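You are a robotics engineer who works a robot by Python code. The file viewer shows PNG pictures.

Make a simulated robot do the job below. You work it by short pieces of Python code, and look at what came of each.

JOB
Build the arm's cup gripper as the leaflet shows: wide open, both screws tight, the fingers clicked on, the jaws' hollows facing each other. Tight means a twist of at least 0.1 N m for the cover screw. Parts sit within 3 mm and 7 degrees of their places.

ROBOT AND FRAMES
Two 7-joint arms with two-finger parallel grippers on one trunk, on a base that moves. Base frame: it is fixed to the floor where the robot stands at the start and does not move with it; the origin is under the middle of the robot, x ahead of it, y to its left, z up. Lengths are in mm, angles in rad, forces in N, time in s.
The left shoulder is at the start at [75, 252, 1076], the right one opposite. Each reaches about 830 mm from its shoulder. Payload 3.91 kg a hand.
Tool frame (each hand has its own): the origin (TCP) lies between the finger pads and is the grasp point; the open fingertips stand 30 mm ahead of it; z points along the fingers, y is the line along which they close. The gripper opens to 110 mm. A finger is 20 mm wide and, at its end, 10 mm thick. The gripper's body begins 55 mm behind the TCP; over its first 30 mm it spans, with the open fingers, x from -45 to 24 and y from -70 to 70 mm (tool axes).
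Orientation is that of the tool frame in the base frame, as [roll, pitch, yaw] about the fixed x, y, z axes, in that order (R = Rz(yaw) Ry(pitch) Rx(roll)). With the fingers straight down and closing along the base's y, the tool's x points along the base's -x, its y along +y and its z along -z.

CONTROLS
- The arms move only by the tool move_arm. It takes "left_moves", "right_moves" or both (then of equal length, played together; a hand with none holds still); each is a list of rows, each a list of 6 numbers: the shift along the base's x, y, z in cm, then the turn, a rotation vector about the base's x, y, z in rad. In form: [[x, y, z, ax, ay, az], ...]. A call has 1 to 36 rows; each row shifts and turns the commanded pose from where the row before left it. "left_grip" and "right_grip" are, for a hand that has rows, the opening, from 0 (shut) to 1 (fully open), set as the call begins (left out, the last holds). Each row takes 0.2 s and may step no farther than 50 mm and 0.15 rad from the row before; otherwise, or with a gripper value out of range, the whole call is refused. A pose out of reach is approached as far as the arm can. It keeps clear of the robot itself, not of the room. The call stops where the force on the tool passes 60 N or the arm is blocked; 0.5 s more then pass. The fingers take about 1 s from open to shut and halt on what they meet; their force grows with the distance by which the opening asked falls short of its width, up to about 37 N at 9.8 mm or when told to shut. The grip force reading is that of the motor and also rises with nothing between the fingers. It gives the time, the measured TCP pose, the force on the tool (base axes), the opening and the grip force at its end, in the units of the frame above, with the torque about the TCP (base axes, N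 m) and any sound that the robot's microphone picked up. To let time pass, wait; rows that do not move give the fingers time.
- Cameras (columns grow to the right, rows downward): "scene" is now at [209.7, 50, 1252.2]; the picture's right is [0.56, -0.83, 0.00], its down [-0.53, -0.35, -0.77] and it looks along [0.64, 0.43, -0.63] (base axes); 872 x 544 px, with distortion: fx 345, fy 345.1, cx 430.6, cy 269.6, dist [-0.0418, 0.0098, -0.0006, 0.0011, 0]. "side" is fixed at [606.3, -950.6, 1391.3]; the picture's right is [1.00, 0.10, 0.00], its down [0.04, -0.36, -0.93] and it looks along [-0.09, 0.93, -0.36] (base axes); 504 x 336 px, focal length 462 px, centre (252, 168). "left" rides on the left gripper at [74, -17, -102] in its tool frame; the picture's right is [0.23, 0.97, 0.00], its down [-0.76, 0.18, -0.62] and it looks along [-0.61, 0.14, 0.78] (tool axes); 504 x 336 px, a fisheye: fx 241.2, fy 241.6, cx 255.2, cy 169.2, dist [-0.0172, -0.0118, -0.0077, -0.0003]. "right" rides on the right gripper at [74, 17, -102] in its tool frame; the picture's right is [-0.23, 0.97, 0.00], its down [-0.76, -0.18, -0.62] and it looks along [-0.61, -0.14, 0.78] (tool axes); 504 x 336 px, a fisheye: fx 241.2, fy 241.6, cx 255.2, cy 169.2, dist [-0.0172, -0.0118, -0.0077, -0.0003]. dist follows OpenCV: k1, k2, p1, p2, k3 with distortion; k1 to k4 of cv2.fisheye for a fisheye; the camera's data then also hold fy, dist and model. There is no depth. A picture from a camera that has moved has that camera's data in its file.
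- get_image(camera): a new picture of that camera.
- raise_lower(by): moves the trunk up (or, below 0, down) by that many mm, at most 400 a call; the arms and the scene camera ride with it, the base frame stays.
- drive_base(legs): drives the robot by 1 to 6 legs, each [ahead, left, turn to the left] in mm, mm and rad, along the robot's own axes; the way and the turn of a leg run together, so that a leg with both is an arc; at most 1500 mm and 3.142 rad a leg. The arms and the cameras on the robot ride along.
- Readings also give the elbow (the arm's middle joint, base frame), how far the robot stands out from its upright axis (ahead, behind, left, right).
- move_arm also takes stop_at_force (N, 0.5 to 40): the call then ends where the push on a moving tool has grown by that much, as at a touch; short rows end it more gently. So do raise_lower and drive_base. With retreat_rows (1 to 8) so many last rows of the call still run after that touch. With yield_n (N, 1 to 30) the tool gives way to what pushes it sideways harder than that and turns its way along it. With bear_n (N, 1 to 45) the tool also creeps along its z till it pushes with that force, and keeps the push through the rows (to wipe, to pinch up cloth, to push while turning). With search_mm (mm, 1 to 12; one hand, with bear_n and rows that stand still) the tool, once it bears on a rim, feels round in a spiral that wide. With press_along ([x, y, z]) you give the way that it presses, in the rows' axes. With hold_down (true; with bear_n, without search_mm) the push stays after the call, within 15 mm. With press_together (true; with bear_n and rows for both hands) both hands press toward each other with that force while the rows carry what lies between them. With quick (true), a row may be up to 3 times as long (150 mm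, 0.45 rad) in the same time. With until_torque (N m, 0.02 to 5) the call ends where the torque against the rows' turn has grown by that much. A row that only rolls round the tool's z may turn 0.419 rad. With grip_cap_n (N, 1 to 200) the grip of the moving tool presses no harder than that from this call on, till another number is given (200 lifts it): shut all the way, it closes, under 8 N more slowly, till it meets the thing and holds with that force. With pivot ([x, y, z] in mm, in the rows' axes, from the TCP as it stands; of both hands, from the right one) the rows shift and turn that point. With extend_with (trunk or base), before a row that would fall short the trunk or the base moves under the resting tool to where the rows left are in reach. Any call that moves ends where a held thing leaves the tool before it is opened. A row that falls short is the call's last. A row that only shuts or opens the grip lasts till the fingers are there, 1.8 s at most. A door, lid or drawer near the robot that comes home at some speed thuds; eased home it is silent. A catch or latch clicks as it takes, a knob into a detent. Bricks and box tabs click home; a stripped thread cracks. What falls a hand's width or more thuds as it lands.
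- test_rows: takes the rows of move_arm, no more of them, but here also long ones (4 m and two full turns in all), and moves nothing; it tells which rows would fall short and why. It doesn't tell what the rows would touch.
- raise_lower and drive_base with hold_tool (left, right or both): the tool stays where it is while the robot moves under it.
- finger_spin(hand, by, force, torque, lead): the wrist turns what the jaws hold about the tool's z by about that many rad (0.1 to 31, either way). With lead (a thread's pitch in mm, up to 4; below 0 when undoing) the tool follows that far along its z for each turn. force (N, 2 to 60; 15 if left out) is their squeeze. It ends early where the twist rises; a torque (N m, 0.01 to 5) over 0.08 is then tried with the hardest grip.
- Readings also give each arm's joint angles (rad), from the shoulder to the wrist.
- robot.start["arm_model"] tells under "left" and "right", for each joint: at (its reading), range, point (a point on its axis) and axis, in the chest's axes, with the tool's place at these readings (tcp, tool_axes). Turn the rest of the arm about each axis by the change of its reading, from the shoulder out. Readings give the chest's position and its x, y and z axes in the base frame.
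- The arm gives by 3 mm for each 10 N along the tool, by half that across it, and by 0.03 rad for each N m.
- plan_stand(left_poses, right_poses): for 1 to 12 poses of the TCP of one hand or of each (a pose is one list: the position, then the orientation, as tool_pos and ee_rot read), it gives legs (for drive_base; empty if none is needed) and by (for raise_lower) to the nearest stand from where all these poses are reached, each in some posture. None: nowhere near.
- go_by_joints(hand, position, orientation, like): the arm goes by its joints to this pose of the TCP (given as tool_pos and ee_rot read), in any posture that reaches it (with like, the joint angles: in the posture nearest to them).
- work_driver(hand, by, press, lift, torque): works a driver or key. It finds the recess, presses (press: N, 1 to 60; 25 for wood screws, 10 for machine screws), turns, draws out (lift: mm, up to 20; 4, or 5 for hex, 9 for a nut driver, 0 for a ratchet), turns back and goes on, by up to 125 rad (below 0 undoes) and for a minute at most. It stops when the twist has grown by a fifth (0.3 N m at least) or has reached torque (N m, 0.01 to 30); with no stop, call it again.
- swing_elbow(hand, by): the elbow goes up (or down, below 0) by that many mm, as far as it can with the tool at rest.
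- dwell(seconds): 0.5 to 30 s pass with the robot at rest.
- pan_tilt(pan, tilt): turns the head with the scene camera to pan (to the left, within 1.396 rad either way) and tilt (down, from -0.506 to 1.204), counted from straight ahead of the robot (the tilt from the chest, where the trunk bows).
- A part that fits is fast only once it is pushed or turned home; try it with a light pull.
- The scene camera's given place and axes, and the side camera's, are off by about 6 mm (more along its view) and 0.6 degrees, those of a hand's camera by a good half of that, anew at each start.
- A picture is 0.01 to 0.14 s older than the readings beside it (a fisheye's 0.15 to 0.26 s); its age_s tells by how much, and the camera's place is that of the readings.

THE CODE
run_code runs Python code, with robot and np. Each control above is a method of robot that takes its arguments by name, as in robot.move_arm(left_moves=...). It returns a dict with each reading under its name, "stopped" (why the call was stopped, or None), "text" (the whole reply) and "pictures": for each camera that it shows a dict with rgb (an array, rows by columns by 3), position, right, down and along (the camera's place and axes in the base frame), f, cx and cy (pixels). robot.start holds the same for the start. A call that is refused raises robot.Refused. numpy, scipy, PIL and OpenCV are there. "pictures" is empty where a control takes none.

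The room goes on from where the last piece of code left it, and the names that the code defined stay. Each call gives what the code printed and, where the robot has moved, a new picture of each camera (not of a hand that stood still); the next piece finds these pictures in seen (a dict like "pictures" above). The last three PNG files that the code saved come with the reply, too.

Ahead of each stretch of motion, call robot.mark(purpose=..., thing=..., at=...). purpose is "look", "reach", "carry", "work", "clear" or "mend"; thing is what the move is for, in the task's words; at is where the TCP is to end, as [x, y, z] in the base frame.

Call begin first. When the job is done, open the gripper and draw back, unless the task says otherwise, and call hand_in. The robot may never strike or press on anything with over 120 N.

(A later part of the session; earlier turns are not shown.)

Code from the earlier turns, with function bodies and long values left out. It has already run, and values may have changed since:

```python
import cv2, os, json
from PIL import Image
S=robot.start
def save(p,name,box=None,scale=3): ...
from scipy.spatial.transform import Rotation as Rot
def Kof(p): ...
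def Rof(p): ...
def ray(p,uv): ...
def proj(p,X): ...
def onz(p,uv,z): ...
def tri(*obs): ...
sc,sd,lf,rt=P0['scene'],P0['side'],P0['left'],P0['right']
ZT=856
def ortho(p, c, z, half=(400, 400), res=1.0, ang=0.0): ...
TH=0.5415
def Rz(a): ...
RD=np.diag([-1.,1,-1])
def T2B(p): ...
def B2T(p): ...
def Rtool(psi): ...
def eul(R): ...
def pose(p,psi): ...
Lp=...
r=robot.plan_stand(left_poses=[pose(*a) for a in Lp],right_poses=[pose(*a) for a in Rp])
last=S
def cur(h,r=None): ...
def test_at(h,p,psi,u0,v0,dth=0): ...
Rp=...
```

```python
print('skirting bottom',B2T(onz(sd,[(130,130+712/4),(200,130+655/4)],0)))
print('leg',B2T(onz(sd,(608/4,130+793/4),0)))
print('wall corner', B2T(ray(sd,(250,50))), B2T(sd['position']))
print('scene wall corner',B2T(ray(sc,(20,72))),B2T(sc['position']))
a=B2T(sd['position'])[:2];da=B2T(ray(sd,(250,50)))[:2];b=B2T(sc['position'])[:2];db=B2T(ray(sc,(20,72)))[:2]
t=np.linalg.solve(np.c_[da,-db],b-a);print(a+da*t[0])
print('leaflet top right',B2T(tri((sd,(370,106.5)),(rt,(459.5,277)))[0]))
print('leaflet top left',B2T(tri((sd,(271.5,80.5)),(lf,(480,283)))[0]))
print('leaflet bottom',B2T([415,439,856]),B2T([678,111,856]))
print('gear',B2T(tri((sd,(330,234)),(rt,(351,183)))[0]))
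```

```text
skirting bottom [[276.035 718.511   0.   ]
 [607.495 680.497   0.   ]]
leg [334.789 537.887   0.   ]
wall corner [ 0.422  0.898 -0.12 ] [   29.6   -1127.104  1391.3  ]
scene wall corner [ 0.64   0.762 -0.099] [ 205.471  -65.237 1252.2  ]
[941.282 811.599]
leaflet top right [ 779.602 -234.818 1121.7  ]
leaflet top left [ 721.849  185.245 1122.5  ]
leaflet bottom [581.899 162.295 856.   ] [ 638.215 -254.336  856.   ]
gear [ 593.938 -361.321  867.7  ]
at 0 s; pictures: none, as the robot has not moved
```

```python
print('skirting bottom',B2T(onz(sd,[(110,303),(213.75,275.75)],0)))
AM=S['arm_model']
def fk(h,q,chest=None):
    m=AM[h]; R=np.eye(3); t=np.zeros(3); pts=[]
    for i in range(7):
        a=np.array(m['axis'][i]); a=a/np.linalg.norm(a); p=np.array(m['point'][i])
        pts.append(R@p+t)
        Ri=Rot.from_rotvec(a*(q[i]-m['at'][i])).as_matrix()
        t=R@(p-Ri@p)+t; R=R@Ri
    tcp=R@np.array(m['tcp'])+t; Rt=R@np.array(m['tool_axes']).T
    cp,cR=chest or (np.array(last['chest position']),np.array(last['chest axes']).T)
    return cR@tcp+cp,cR@Rt,np.array(pts)@cR.T+cp
for h in ('left','right'):
    print(fk(h,S[h+'_joint angles']))
```

```text
skirting bottom [[197.925 796.378   0.   ]
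 [722.782 793.697   0.   ]]
(array([ 412.984,  130.507, 1072.325]), array([[-1.   , -0.001, -0.   ],
       [-0.001,  1.   , -0.   ],
       [ 0.   , -0.   , -1.   ]]), array([[  75.472,  182.6  , 1075.58 ],
       [  75.472,  252.6  , 1075.58 ],
       [ 150.294,  310.604, 1107.358],
       [ 339.352,  421.77 , 1191.487],
       [ 380.794,  333.107, 1222.842],
       [ 413.063,  130.544, 1262.358],
       [ 412.966,  130.533, 1207.339]]))
(array([ 407.549, -144.725, 1128.693]), array([[-1.   ,  0.001, -0.   ],
       [ 0.001,  1.   , -0.001],
       [ 0.   , -0.001, -1.   ]]), array([[  75.472, -181.4  , 1075.58 ],
       [  75.472, -251.4  , 1075.58 ],
       [ 154.768, -306.498, 1100.87 ],
       [ 350.67 , -412.187, 1175.882],
       [ 386.602, -332.376, 1229.853],
       [ 407.57 , -144.552, 1318.726],
       [ 407.575, -144.531, 1263.654]]))
at 0 s; pictures: none, as the robot has not moved
```

```python
D=T2B((60,160,0))-np.array([2.8,-0.2,0]); th=TH+0.002
al=Rz(-th/2+0.002)@D*(th/2)/np.sin(th/2)
print(al)
robot.mark(purpose='reach',thing='gripper parts on the table',at=list(T2B((467,15,1129))))
r=robot.drive_base(legs=[[float(al[0]),float(al[1]),th]])
print(r['text'])
robot.mark(purpose='look',thing='leaflet and parts',at=list(T2B((467,15,1129))))
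last=robot.pan_tilt(pan=-0.15,tilt=0.9)
print(last['text'])
```

```text
[ 12.357 173.298   0.   ]
time_s: 2.5
left_tool_pos: [246.5, 492.5, 1072.9]
left_ee_rot: [3.141, 0.0, -2.584]
left_contact_force: [0.0, -0.7, 0.1]
left_torque: [0.01, 0.04, -0.01]
left_width: 110.1
left_finger_force: 0.0
left_joint angles: [2.52, 0.618, -1.447, 1.969, 2.018, -1.761, 1.414]
left_elbow: [30.1, 700.6, 1189.2]
right_tool_pos: [387.7, 256.7, 1128.2]
right_ee_rot: [-3.139, -0.001, -2.586]
right_contact_force: [-0.8, 0.9, -0.1]
right_torque: [-0.01, 0.0, -0.04]
right_width: 109.8
right_finger_force: 0.1
right_joint angles: [2.428, 0.585, -1.166, 1.885, -1.107, 2.011, -1.681]
right_elbow: [479.6, -2.0, 1173.4]
trunk travel left (down, up): [-340.0, 175.0]
robot x, y, heading: [-33.2, 165.3, 0.563]
stands out: [457.0, 309.0, 486.0, 485.0]
chest position: [15.5, 195.1, 1086.5]
chest axes: [[0.7242, 0.4519, -0.5209], [-0.5295, 0.8483, -0.0003], [0.4418, 0.2761, 0.8536]]
head pan, tilt: [0.588, 0.686]
time_s: 4.0
left_tool_pos: [246.6, 492.5, 1073.0]
left_ee_rot: [3.141, 0.0, -2.584]
left_contact_force: [0.0, 0.4, 0.8]
left_torque: [0.02, 0.01, 0.02]
left_width: 110.1
left_finger_force: 0.1
left_joint angles: [2.52, 0.62, -1.447, 1.969, 2.018, -1.761, 1.414]
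left_elbow: [30.1, 700.6, 1189.2]
right_tool_pos: [387.8, 256.7, 1128.1]
right_ee_rot: [-3.139, -0.001, -2.586]
right_contact_force: [-0.2, -0.3, 0.2]
right_torque: [-0.01, 0.0, -0.01]
right_width: 109.8
right_finger_force: 0.0
right_joint angles: [2.428, 0.585, -1.166, 1.885, -1.107, 2.011, -1.681]
right_elbow: [479.6, -2.0, 1173.4]
trunk travel left (down, up): [-340.0, 175.0]
robot x, y, heading: [-33.2, 165.5, 0.563]
stands out: [457.0, 309.0, 486.0, 485.0]
chest position: [15.6, 195.1, 1086.5]
chest axes: [[0.724, 0.4521, -0.521], [-0.5297, 0.8482, 0.0], [0.4419, 0.2759, 0.8536]]
head pan, tilt: [-0.15, 0.902]
at 4 s; pictures: scene, right, left, side
```

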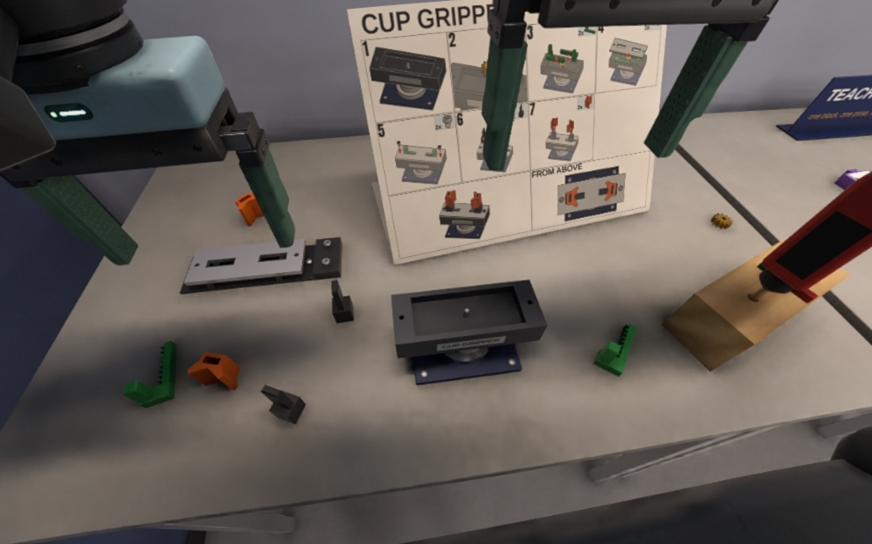

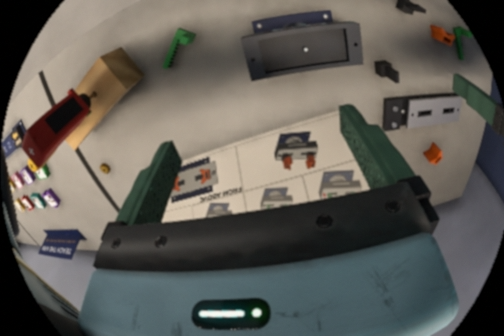

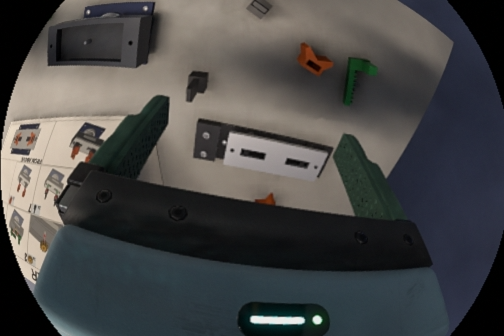

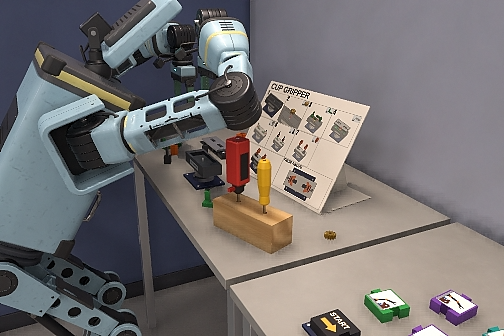

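```python
def grab(cam,n=4):
    ims=[]
    for i in range(n):
        r=robot.get_image(camera=cam); p=r['pictures'][cam]; ims.append(p['rgb'].astype(np.float32))
    p=dict(p); p['rgb']=np.clip(np.mean(ims,0)+0.5,0,255).astype(np.uint8); return p
def TT(p):
    q=dict(p)
    for k in ('position','right','down','along'): q[k]=B2T(p[k])
    return q
P1={c:TT(grab(c)) for c in ('scene','left','right','side')}
P0={c:TT(S['pictures'][c]) for c in S['pictures']}
def gam(p,g=0.6):
    im=p['rgb'] if isinstance(p,dict) else p
    return (255*(im/255.)**g).astype(np.uint8)
save(P1['scene'],'a.png',(510,15,670,170),8)
save(P1['scene'],'b.png',(380,110,660,260),5)
save(gam(P1['scene']),'c.png',(110,180,380,440),5)
```

```text
at 4 s; pictures: a.png, b.png, c.png
```

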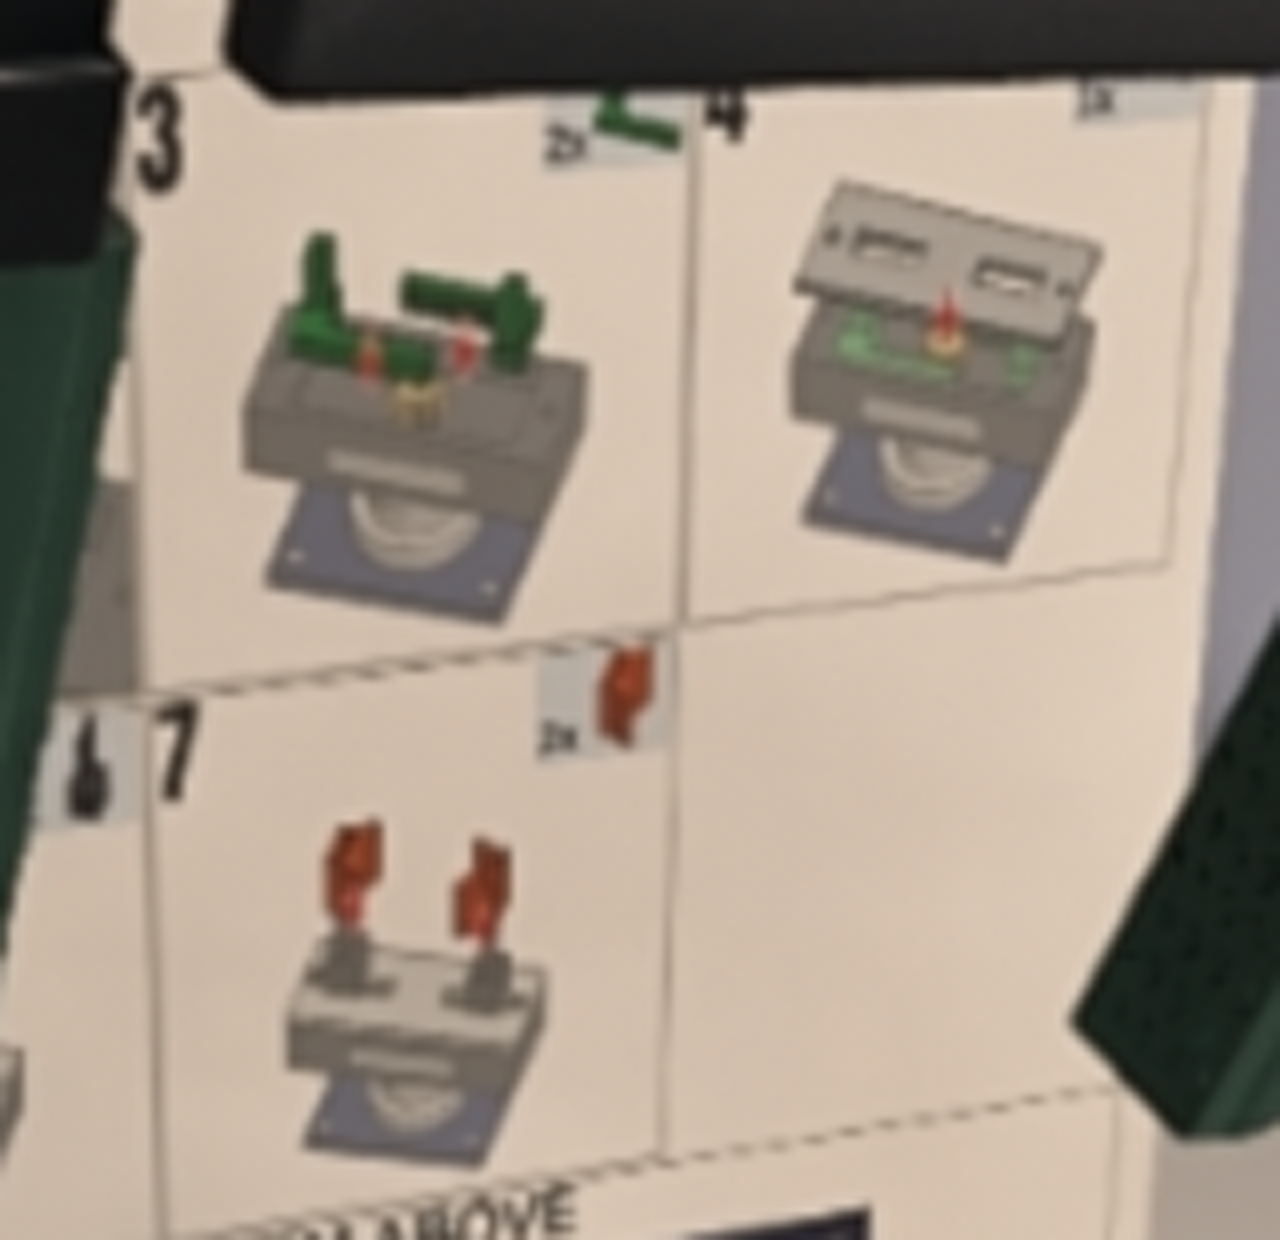

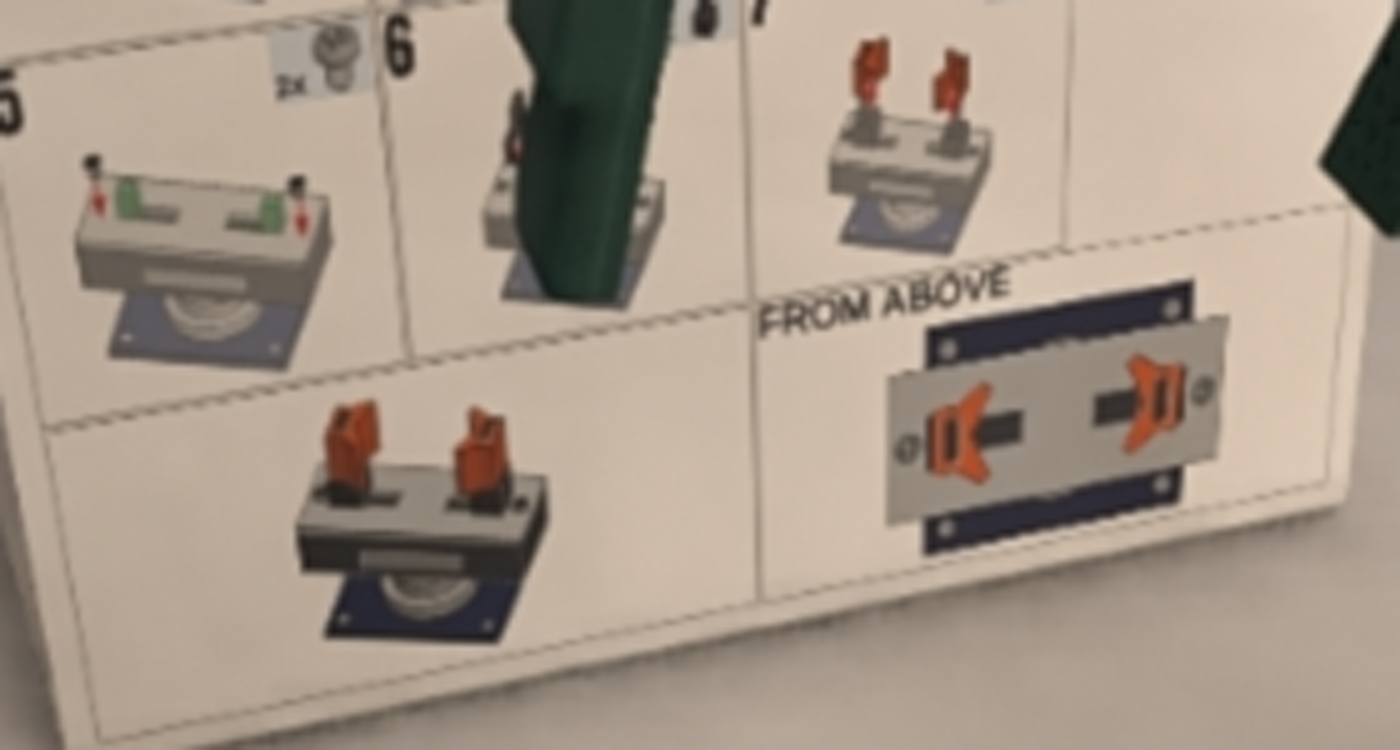

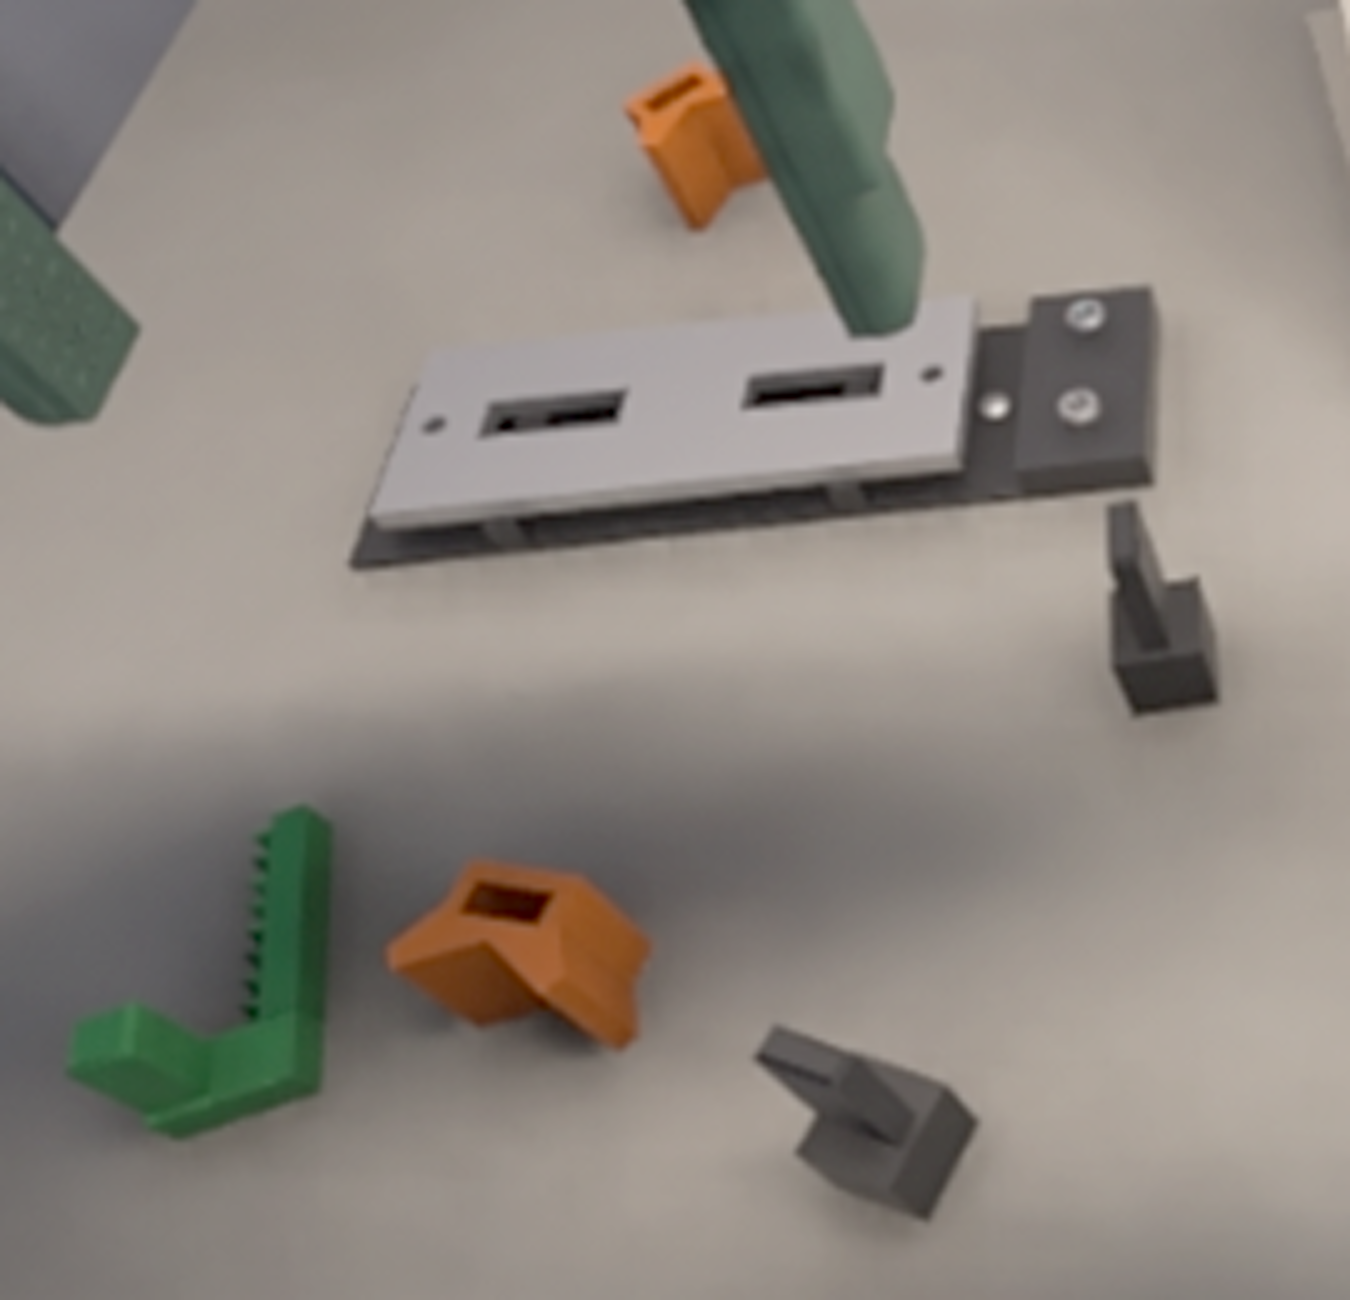

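```python
def zoom(p,name,box,scale=8,g=1.0,pts=None,lines=None,grid=10):
    im=gam(p,g)[box[1]:box[3],box[0]:box[2]]
    im=np.ascontiguousarray(cv2.resize(im,None,fx=scale,fy=scale,interpolation=cv2.INTER_CUBIC))
    f=lambda uv:(int(round(((uv[0]-box[0]+0.5)*scale-0.5)*16)),int(round(((uv[1]-box[1]+0.5)*scale-0.5)*16)))
    if grid:
        for x in range((box[0]//grid+1)*grid,box[2],grid):
            X=f((x,0))[0]//16; cv2.line(im,(X,0),(X,8),(255,255,0),1); cv2.putText(im,str(x),(X-12,20),0,0.4,(255,255,0),1)
        for y in range((box[1]//grid+1)*grid,box[3],grid):
            Y=f((0,y))[1]//16; cv2.line(im,(0,Y),(8,Y),(255,255,0),1); cv2.putText(im,str(y),(10,Y+4),0,0.4,(255,255,0),1)
    if pts is not None:
        for uv in proj(p,np.array(pts,float).reshape(-1,3)): cv2.circle(im,f(uv),3*16,(255,0,255),1,cv2.LINE_AA,4)
    if lines is not None:
        for a,b in lines:
            uv=proj(p,np.linspace(a,b,12))
            for i in range(11): cv2.line(im,f(uv[i]),f(uv[i+1]),(0,255,255),1,cv2.LINE_AA,4)
    if name: Image.fromarray(im).save(name)
    return im
def unz(box,scale,xy): return (np.array(xy,float)+0.5)/scale-0.5+np.array(box[:2])
zoom(P1['scene'],'a.png',(380,265,560,395),8,0.6)
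zoom(P1['left'],'b.png',(170,0,400,220),6,0.6)
zoom(P1['right'],'c.png',(150,0,380,100),6,0.6);
```

```text
at 4 s; pictures: a.png, b.png, c.png
```

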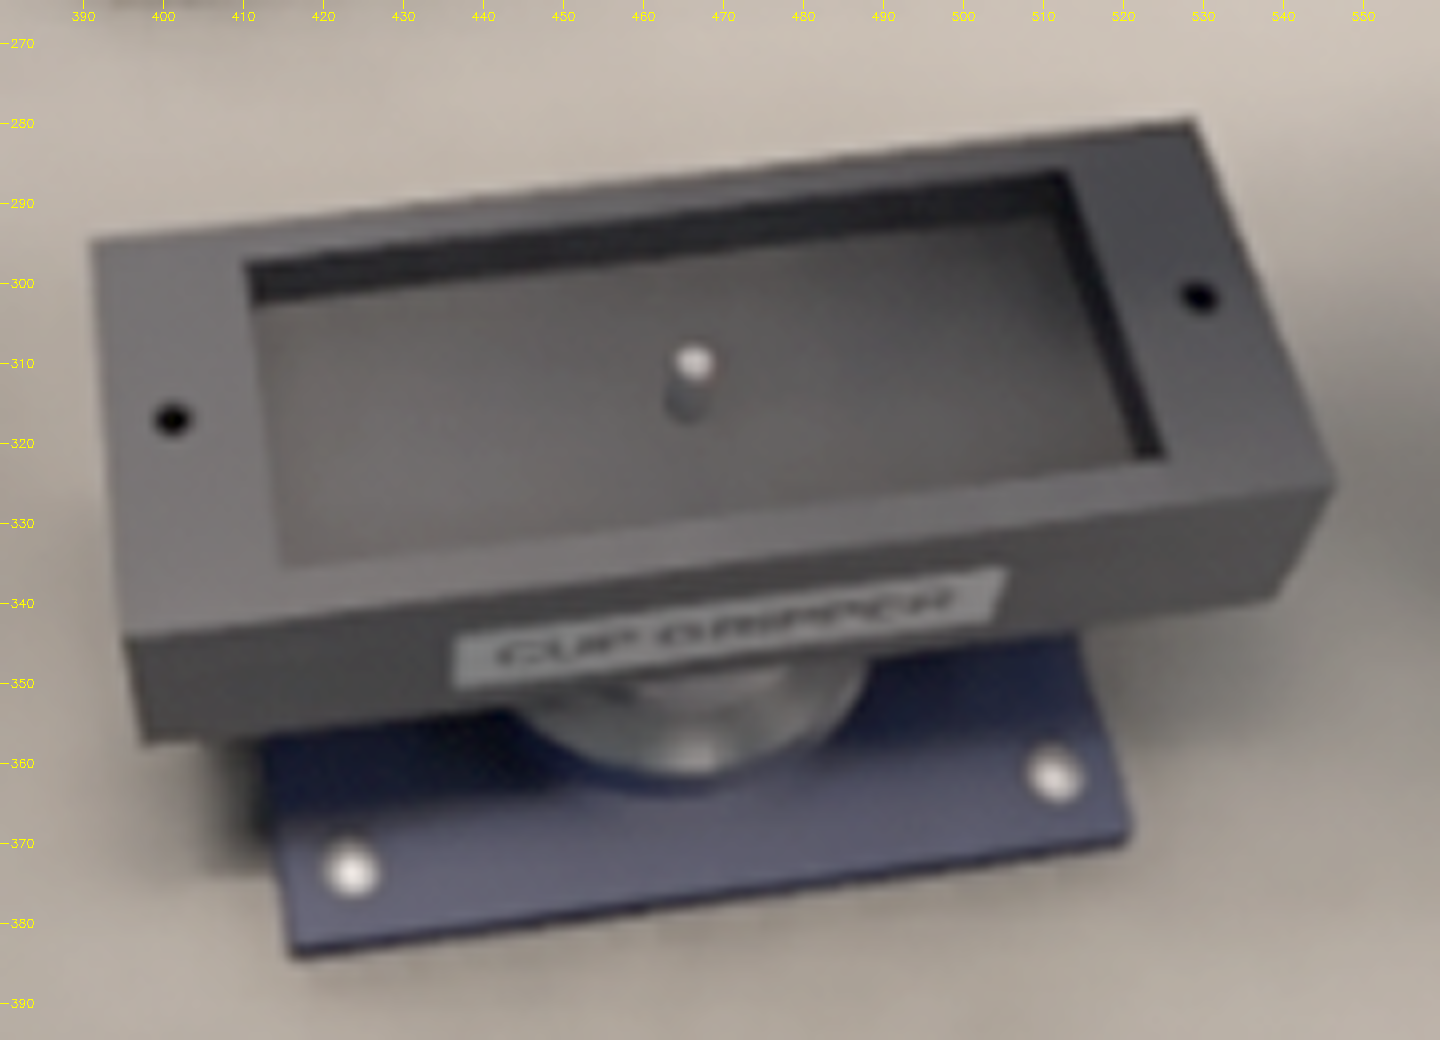

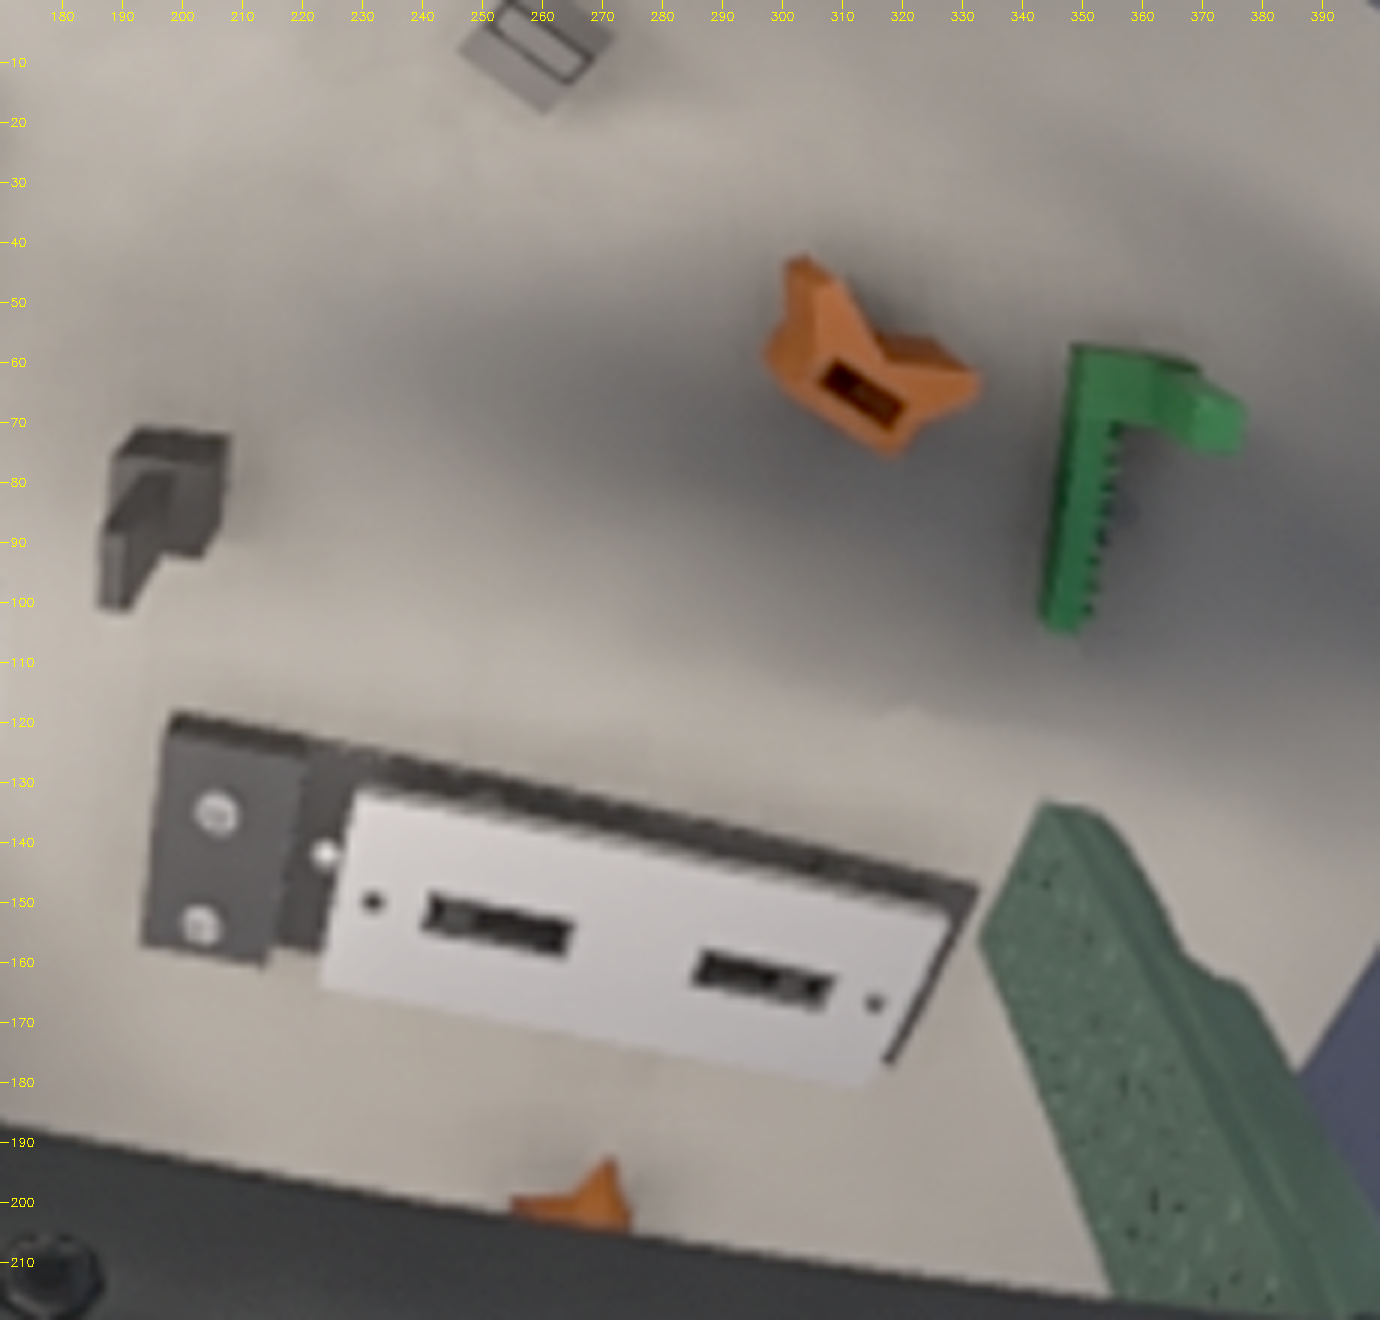

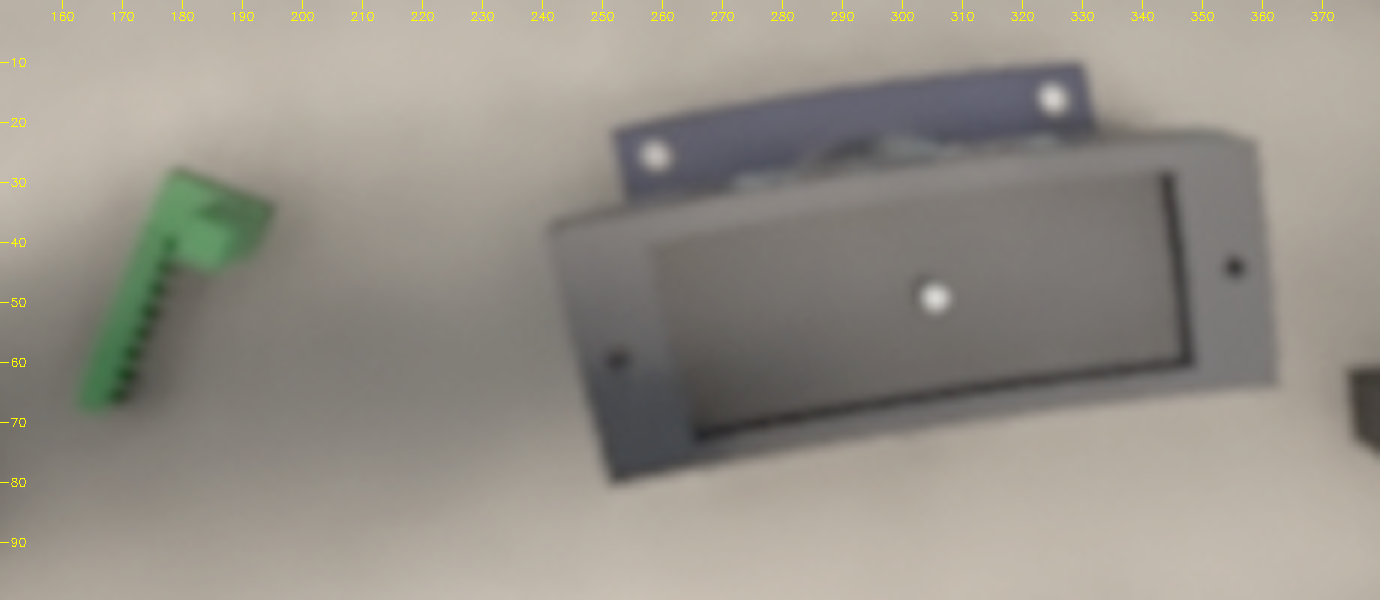

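```python
def blob(p,uv,sign=1,r=4,it=4):
    g=cv2.cvtColor(p['rgb'],cv2.COLOR_RGB2GRAY).astype(np.float32)*sign
    c=np.array(uv,float); n=int(r*4)
    xs=np.linspace(-r-1.5,r+1.5,2*n+1); X,Y=np.meshgrid(xs,xs); Rr=np.hypot(X,Y)
    for _ in range(it):
        pa=cv2.remap(g,(X+c[0]).astype(np.float32),(Y+c[1]).astype(np.float32),cv2.INTER_CUBIC)
        bg=np.percentile(pa[(Rr>r)&(Rr<r+1.5)],60); w=(pa-bg)*(Rr<=r); m=w.max()
        w=np.clip(w-0.3*m,0,0.4*m)
        c=c+[(w*X).sum()/w.sum(),(w*Y).sum()/w.sum()]
    return c
def curT(h,r=None):
    p,R=cur(h,r); return B2T(p),Rz(-TH)@R
for h in ('left','right'):
    p,R=curT(h); print(h,p,(P1[h]['position']-p)@R, (R.T@Rof(P1[h])).T)
    p,R=curT(h,S); print(h,p,(P0[h]['position']-p)@R, (R.T@Rof(P0[h])).T)
zoom(P1['left'],'a.png',(30,0,180,90),8,0.6)
zoom(P1['right'],'b.png',(360,0,490,180),6,0.6)
zoom(P0['left'],'c.png',(340,10,504,150),7,0.6);
```

```text
left [ 465.166  294.938 1073.   ] [  73.081  -16.592 -101.21 ] [[ 0.228  0.974 -0.   ]
 [-0.762  0.178 -0.623]
 [-0.606  0.142  0.782]]
left [ 419.652 -100.471 1071.9  ] [  73.21   -17.418 -103.89 ] [[ 0.226  0.974 -0.   ]
 [-0.762  0.177 -0.623]
 [-0.607  0.141  0.782]]
right [ 464.629   20.095 1128.1  ] [  74.852   16.595 -103.269] [[-0.226  0.974 -0.004]
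 [-0.762 -0.179 -0.623]
 [-0.607 -0.138  0.782]]
right [ 274.569 -334.119 1128.7  ] [  74.424   17.443 -103.564] [[-0.226  0.974  0.003]
 [-0.763 -0.176 -0.622]
 [-0.605 -0.143  0.783]]
at 4 s; pictures: a.png, b.png, c.png
```

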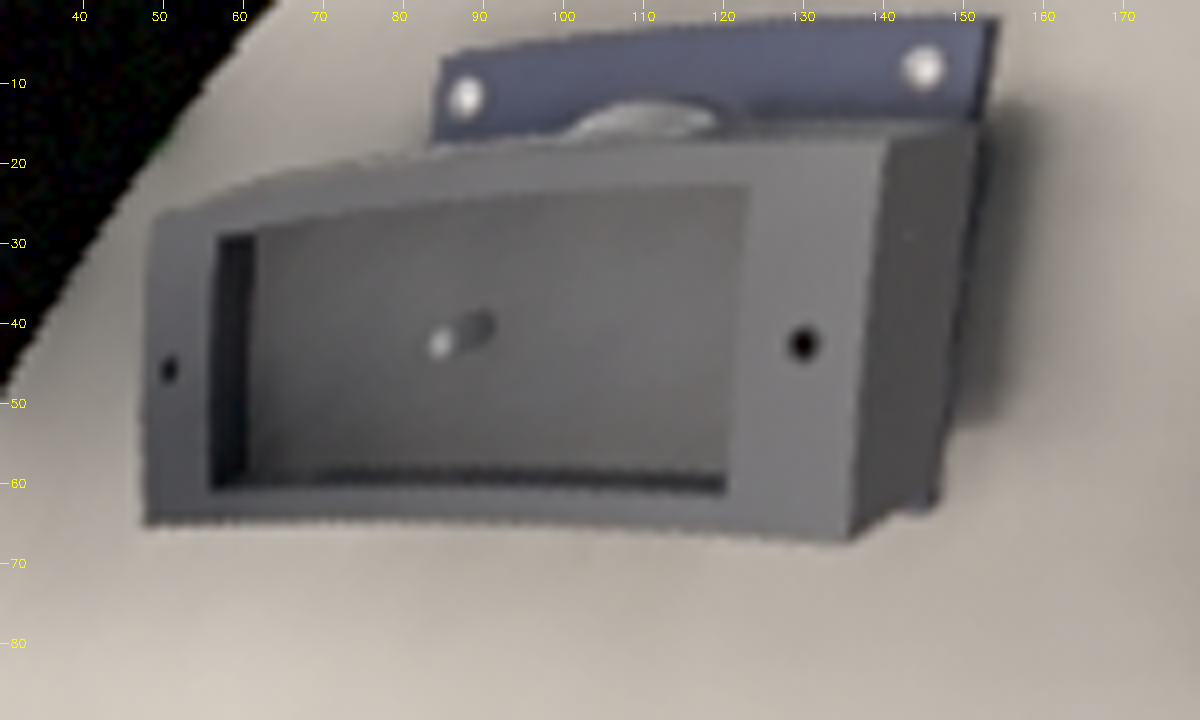

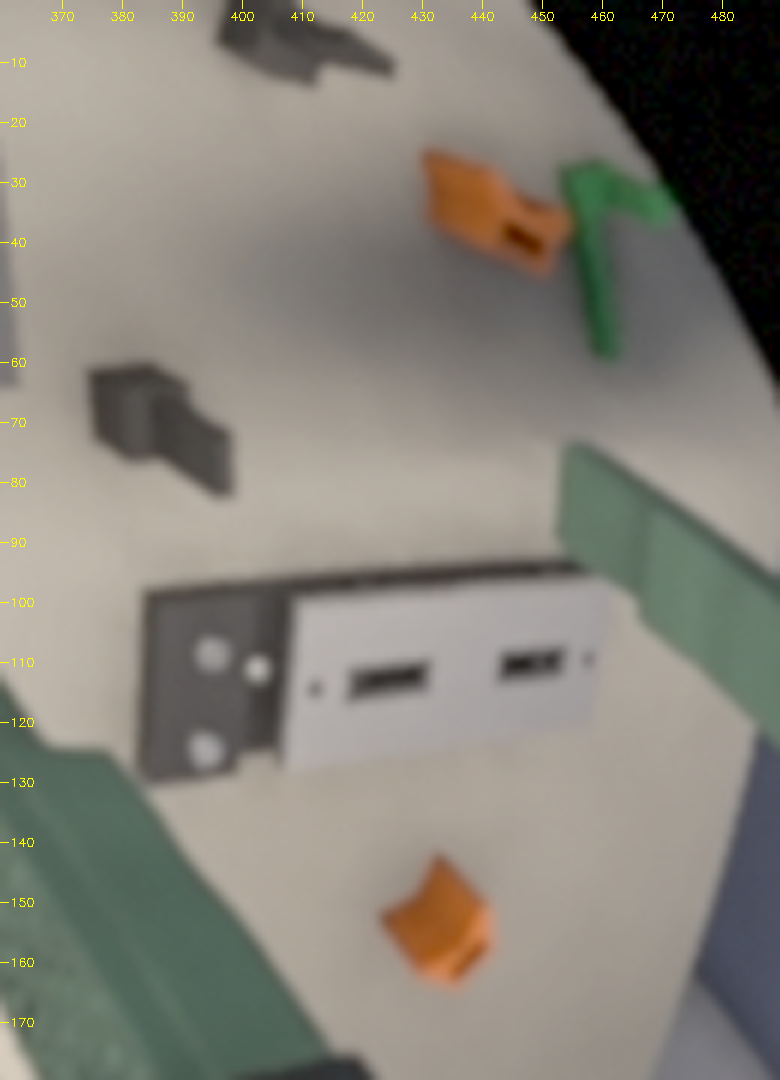

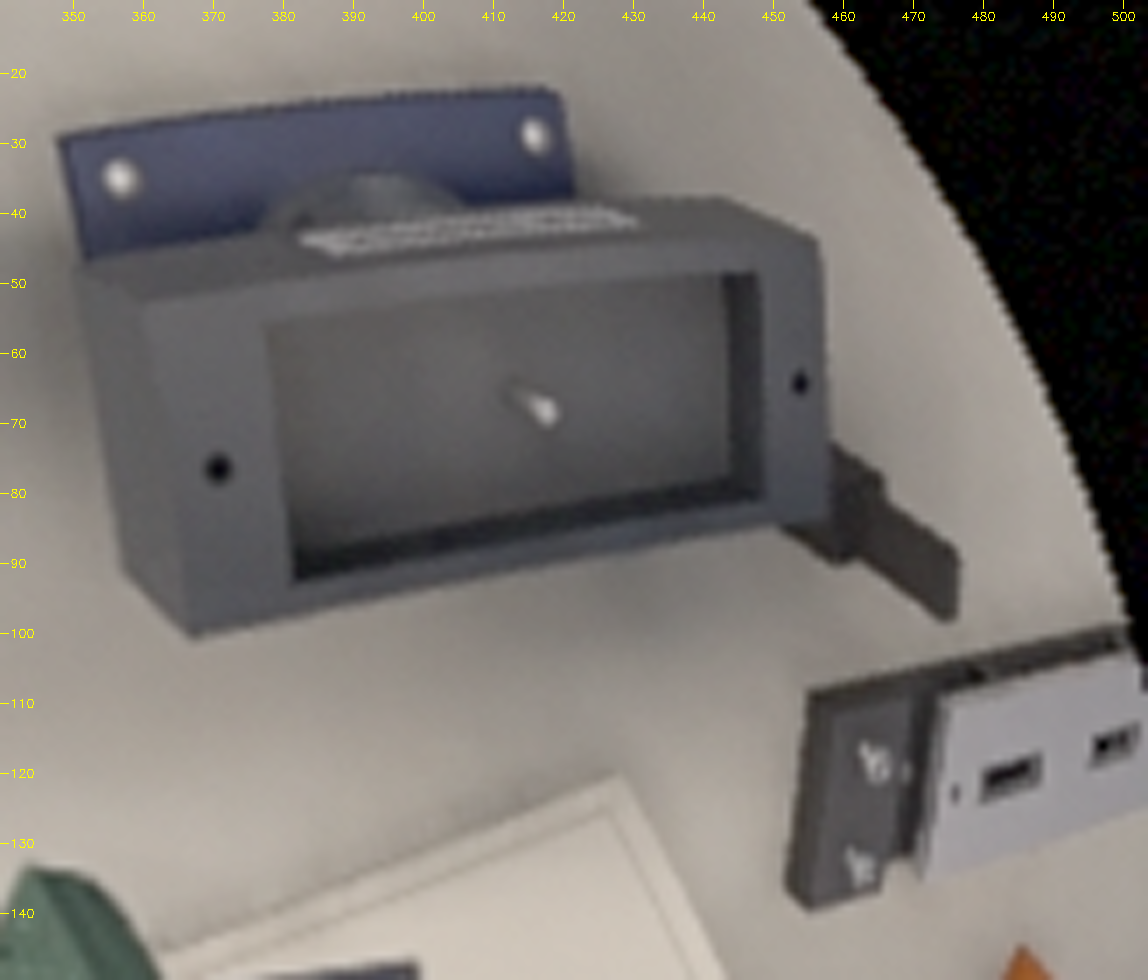

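```python
from scipy.optimize import least_squares
V={}  # views: name -> dict(cam,p,obs)
def addv(name,cam,p,obs=None,blobs=None):
    v=V.setdefault(name,dict(cam=cam,p=p,obs={}))
    for k,uv in (obs or {}).items(): v['obs'][k]=(np.array(uv,float),0.5)
    for k,(uv,s,r) in (blobs or {}).items():
        c=blob(p,uv,s,r)
        if np.linalg.norm(c-uv)>2: print('blob moved',name,k,c,uv)
        v['obs'][k]=(c,0.2 if s<0 else 0.4)
u=lambda *xy:unz((380,265),8,xy)
u2=lambda *xy:unz((110,180),5,xy)
addv('s1','scene',P1['scene'],dict(oFL=u(89,241),oFR=u(1195,117),oNR=u(1337,482),oNL=u(122,637),iFL=u(243,262),iFR=u(1067,168),iNR=u(1168,459),iNL=u(281,569),fFL=u(252,305),fFR=u(1047,213),plL=u(289,957),plR=u(1134,842),trR=u2(1154,484),trL=u2(349,567),cNR=u2(962,458),cNL=u2(371,516),cFR=u2(974,295)),
 dict(hL=(u(172,420),-1,3.5),hR=(u(1199,297),-1,3.5),pin=(u(694,361),1,3),bL=(u(352,870),1,4.5),bR=(u(1055,775),1,4.5),chL=(u2(433,424),-1,3),chR=(u2(931,373),-1,3),s1=(u2(1079,405),1,5),s2=(u2(1086,316),1,4.5),tb=(u2(995,406),1,3.5)))
u=lambda *xy:unz((30,0),8,xy); u2=lambda *xy:unz((170,0),6,xy)
addv('l1','left',P1['left'],dict(oFL=u(850,542),oFR=u(143,527),oNR=u(154,217),oNL=u(886,142),iFL=u(726,495),iFR=u(210,491),iNR=u(218,235),iNL=u(750,184),plL=u(999,18),plR=u(442,58),trR=u2(173,710),trL=u2(980,886),cNR=u2(357,795),cNL=u2(950,920),cFR=u2(320,986)),
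 dict(hL=(u(803,343),-1,3),hR=(u(169,370),-1,2),pin=(u(441,343),1,2.5),bL=(u(924,67),1,3.5),bR=(u(466,96),1,3),chL=(u2(874,1002),-1,2.5),chR=(u2(373,902),-1,2.5),s1=(u2(216,813),1,5),s2=(u2(200,925),1,4),tb=(u2(325,853),1,2.5)))
u=lambda *xy:unz((150,0),6,xy); u2=lambda *xy:unz((360,0),6,xy)
addv('r1','right',P1['right'],dict(oFL=u(1280,386),oFR=u(609,487),oNR=u(547,226),oNL=u(1256,141),iFL=u(1194,366),iFR=u(694,443),iNR=u(648,246),iNL=u(1172,172),plL=u(1084,63),plR=u(612,130),trR=u2(145,590),cNR=u2(293,600),cFR=u2(285,772)),
 dict(hL=(u(1235,267),-1,3),hR=(u(617,359),-1,3),pin=(u(935,297),1,3),bL=(u(1052,98),1,3.5),bR=(u(655,155),1,3.5),chL=(u2(589,659),-1,2),chR=(u2(315,689),-1,2),s1=(u2(212,654),1,4),s2=(u2(206,749),1,3.5),tb=(u2(258,668),1,2.5)))
u=lambda *xy:unz((340,10),7,xy)
addv('l0','left',P0['left'],dict(oFR=u(193,638),oNL=u(819,240),iFR=u(292,583),iNL=u(757,272),iNR=u(266,321),plR=u(57,136),trR=u(808,691)),
 dict(hL=(u(800,383),-1,2.2),hR=(u(218,468),-1,3),bL=(u(536,134),1,3),bR=(u(121,177),1,3.5)))
u=lambda *xy:unz((40,220),4,xy)
addv('s0','scene',P0['scene'],dict(oFL=u(866,422),oFR=u(1349,442),oNL=u(779,575),iFL=u(921,440),iFR=u(1278,455),iNL=u(859,562),trL=u(347,345),trR=u(851,367),cNL=u(362,312),cFR=u(789,231)),
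 dict(hL=(u(851,496),-1,3),hR=(u(1303,516),-1,3),bL=(u(928,727),1,4),bR=(u(1252,746),1,4),chL=(u(428,262),-1,2.5),chR=(u(734,273),-1,2.5),s1=(u(811,306),1,4.5),tb=(u(777,303),1,3)))
def adj(p,d):
    q=dict(p); R=Rof(p); q['position']=p['position']+R@d[:3]; R=R@Rot.from_rotvec(d[3:6]).as_matrix()
    q['right'],q['down'],q['along']=R.T; return q
L={}; MO={c:np.zeros(6) for c in ('scene','left','right','side')}
def BA(verbose=True):
    global L
    names=list(V); cnt={}
    for v in V.values():
        for k in v['obs']: cnt[k]=cnt.get(k,0)+1
    ks=[k for k in cnt if cnt[k]>1]
    for k in ks:
        if k not in L: L[k]=tri(*[(v['p'],v['obs'][k][0]) for v in V.values() if k in v['obs']])[0]
    cams=list(MO)
    sm={c:np.array([3]*3+[.006]*3) if c in('left','right') else np.array([5]*3+[.01]*3) for c in cams}
    sv=np.array([1.]*3+[.002]*3)
    def un(x):
        return {c:x[6*i:6*i+6]*sm[c] for i,c in enumerate(cams)},{n:x[24+6*i:30+6*i]*sv for i,n in enumerate(names)},dict(zip(ks,x[24+6*len(names):].reshape(-1,3)))
    def f(x,rep=False):
        m,d,l=un(x); out=[x[:24+6*len(names)]]
        for n in names:
            v=V[n]; q=adj(v['p'],m[v['cam']]+d[n]); kk=[k for k in v['obs'] if k in l]
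            if rep: v['q']=q
            if not kk: continue
            e=proj(q,[l[k] for k in kk])-[v['obs'][k][0] for k in kk]
            if rep and verbose: print(n,'rms %.2f'%np.sqrt((e**2).mean()),d[n][:3].round(1),(d[n][3:]*1000).round(1),[(k,ee.round(1)) for k,ee in zip(kk,e) if np.abs(ee).max()>1])
            out.append((e/np.array([v['obs'][k][1] for k in kk])[:,None]).ravel())
        for grp in LEVEL:
            z=np.array([l[k][2] for k in grp if k in l])
            if len(z)>1: out.append((z-z.mean())/0.1)
        out+=EXTRA(m,l)
        return np.concatenate(out)
    x0=np.r_[np.zeros(24+6*len(names)),np.ravel([L[k] for k in ks])]
    s=least_squares(f,x0,loss='soft_l1',f_scale=2.)
    f(s.x,True); m,d,l=un(s.x); MO.update(m); L.update(l)
    if verbose:
        for c in cams: print(c,m[c][:3].round(1),(m[c][3:]*1000).round(1))
LEVEL=[['oFL','oFR','oNL','oNR','iFL','iFR','iNL','iNR','hL','hR'],['bL','bR'],['plL','plR'],['chL','chR','cNR','cNL','cFR'],['s1','s2'],['trL','trR']]
EXTRA=lambda m,l:[]
BA()
for k in L: print(k,L[k].round(1))
```

```text
s1 rms 0.18 [0.1 0.2 0.4] [-0.2 -0.1 -0. ] []
l1 rms 0.28 [-0.   0.1 -0.4] [ 0.2 -0.4  0.6] [('cNR', array([-0.7, -1.1]))]
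r1 rms 0.34 [ 0.2 -0.2 -0.3] [-0.1 -0.4  0. ] [('oNR', array([-0.3,  1.5]))]
l0 rms 0.16 [0.  0.1 0.8] [-0.4 -0.  -0.8] []
s0 rms 0.24 [-0.1 -0.3 -0.4] [ 0.2  0.1 -0.2] []
scene [ 0.7 -1.9 -0.3] [-1.9 -0.1 -5.6]
left [-0.2  1.7  3.5] [-1.8 -4.5 -1.6]
right [ 1.8 -1.6 -2.7] [-0.8 -4.2  0.1]
side [ 0.  0. -0.] [-0.  0.  0.]
oFL [477.3 163.4 932.7]
oFR [478.4  12.2 932.7]
oNR [420.8  12.2 932.8]
oNL [420.3 162.9 932.7]
iFL [471.4 143.1 932.7]
iFR [472.3  32.1 932.7]
iNR [427.3  31.9 932.7]
iNL [426.5 142.8 932.7]
plL [404.4 147.  862.8]
plR [405.3  27.2 862.8]
trR [565.6 233.2 860.6]
trL [564.3 447.3 860.6]
cNR [566.8 280.5 878.7]
cNL [566.3 432.6 878.7]
cFR [625.9 282.4 878.7]
hL [448.9 154.5 932.8]
hR [450.3  20.4 932.7]
pin [449.3  87.6 932.2]
bL [413.5 136.7 866.3]
bR [414.2  36.8 866.2]
chL [596.2 424.8 878.7]
chR [597.2 291.2 878.7]
s1 [580.4 249.9 878.7]
s2 [614.  249.9 878.7]
tb [596.2 277.6 863.1]
at 4 s; pictures: none, as the robot has not moved
```

```python
Q=lambda n:V[n]['q']
def zof(p,uv,xy):
    d=ray(p,uv);o=p['position'];t=((np.array(xy[:2])-o[:2])@d[:2])/(d[:2]@d[:2]);return (o+t*d)
print(zof(Q('s1'),V['s1']['obs']['fFL'][0],L['iFL']),zof(Q('s1'),V['s1']['obs']['fFR'][0],L['iFR']))
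a=zoom(Q('s1'),None,(115,335,190,415),10,0.8)
b=zoom(Q('l1'),None,(330,45,390,125),10,0.8)
Image.fromarray(np.hstack([a,b])).save('a.png')
a=zoom(Q('s1'),None,(585,315,645,385),8,0.8)
b=zoom(Q('s0'),None,(425,380,495,450),8,0.8)
c=zoom(Q('l0'),None,(235,22,295,92),8,0.8)
Image.fromarray(np.hstack([a,b,c])).save('b.png')
a=zoom(Q('s1'),None,(702,200,742,240),12,0.8)
b=zoom(P1['side'],None,(310,215,350,255),12,0.8)
c=zoom(Q('s0'),None,(372,136,412,176),12,0.8)
Image.fromarray(np.hstack([a,b,c])).save('c.png')
```

```text
[471.387 142.795 922.41 ] [472.656  32.685 921.941]
at 4 s; pictures: a.png, b.png, c.png
```

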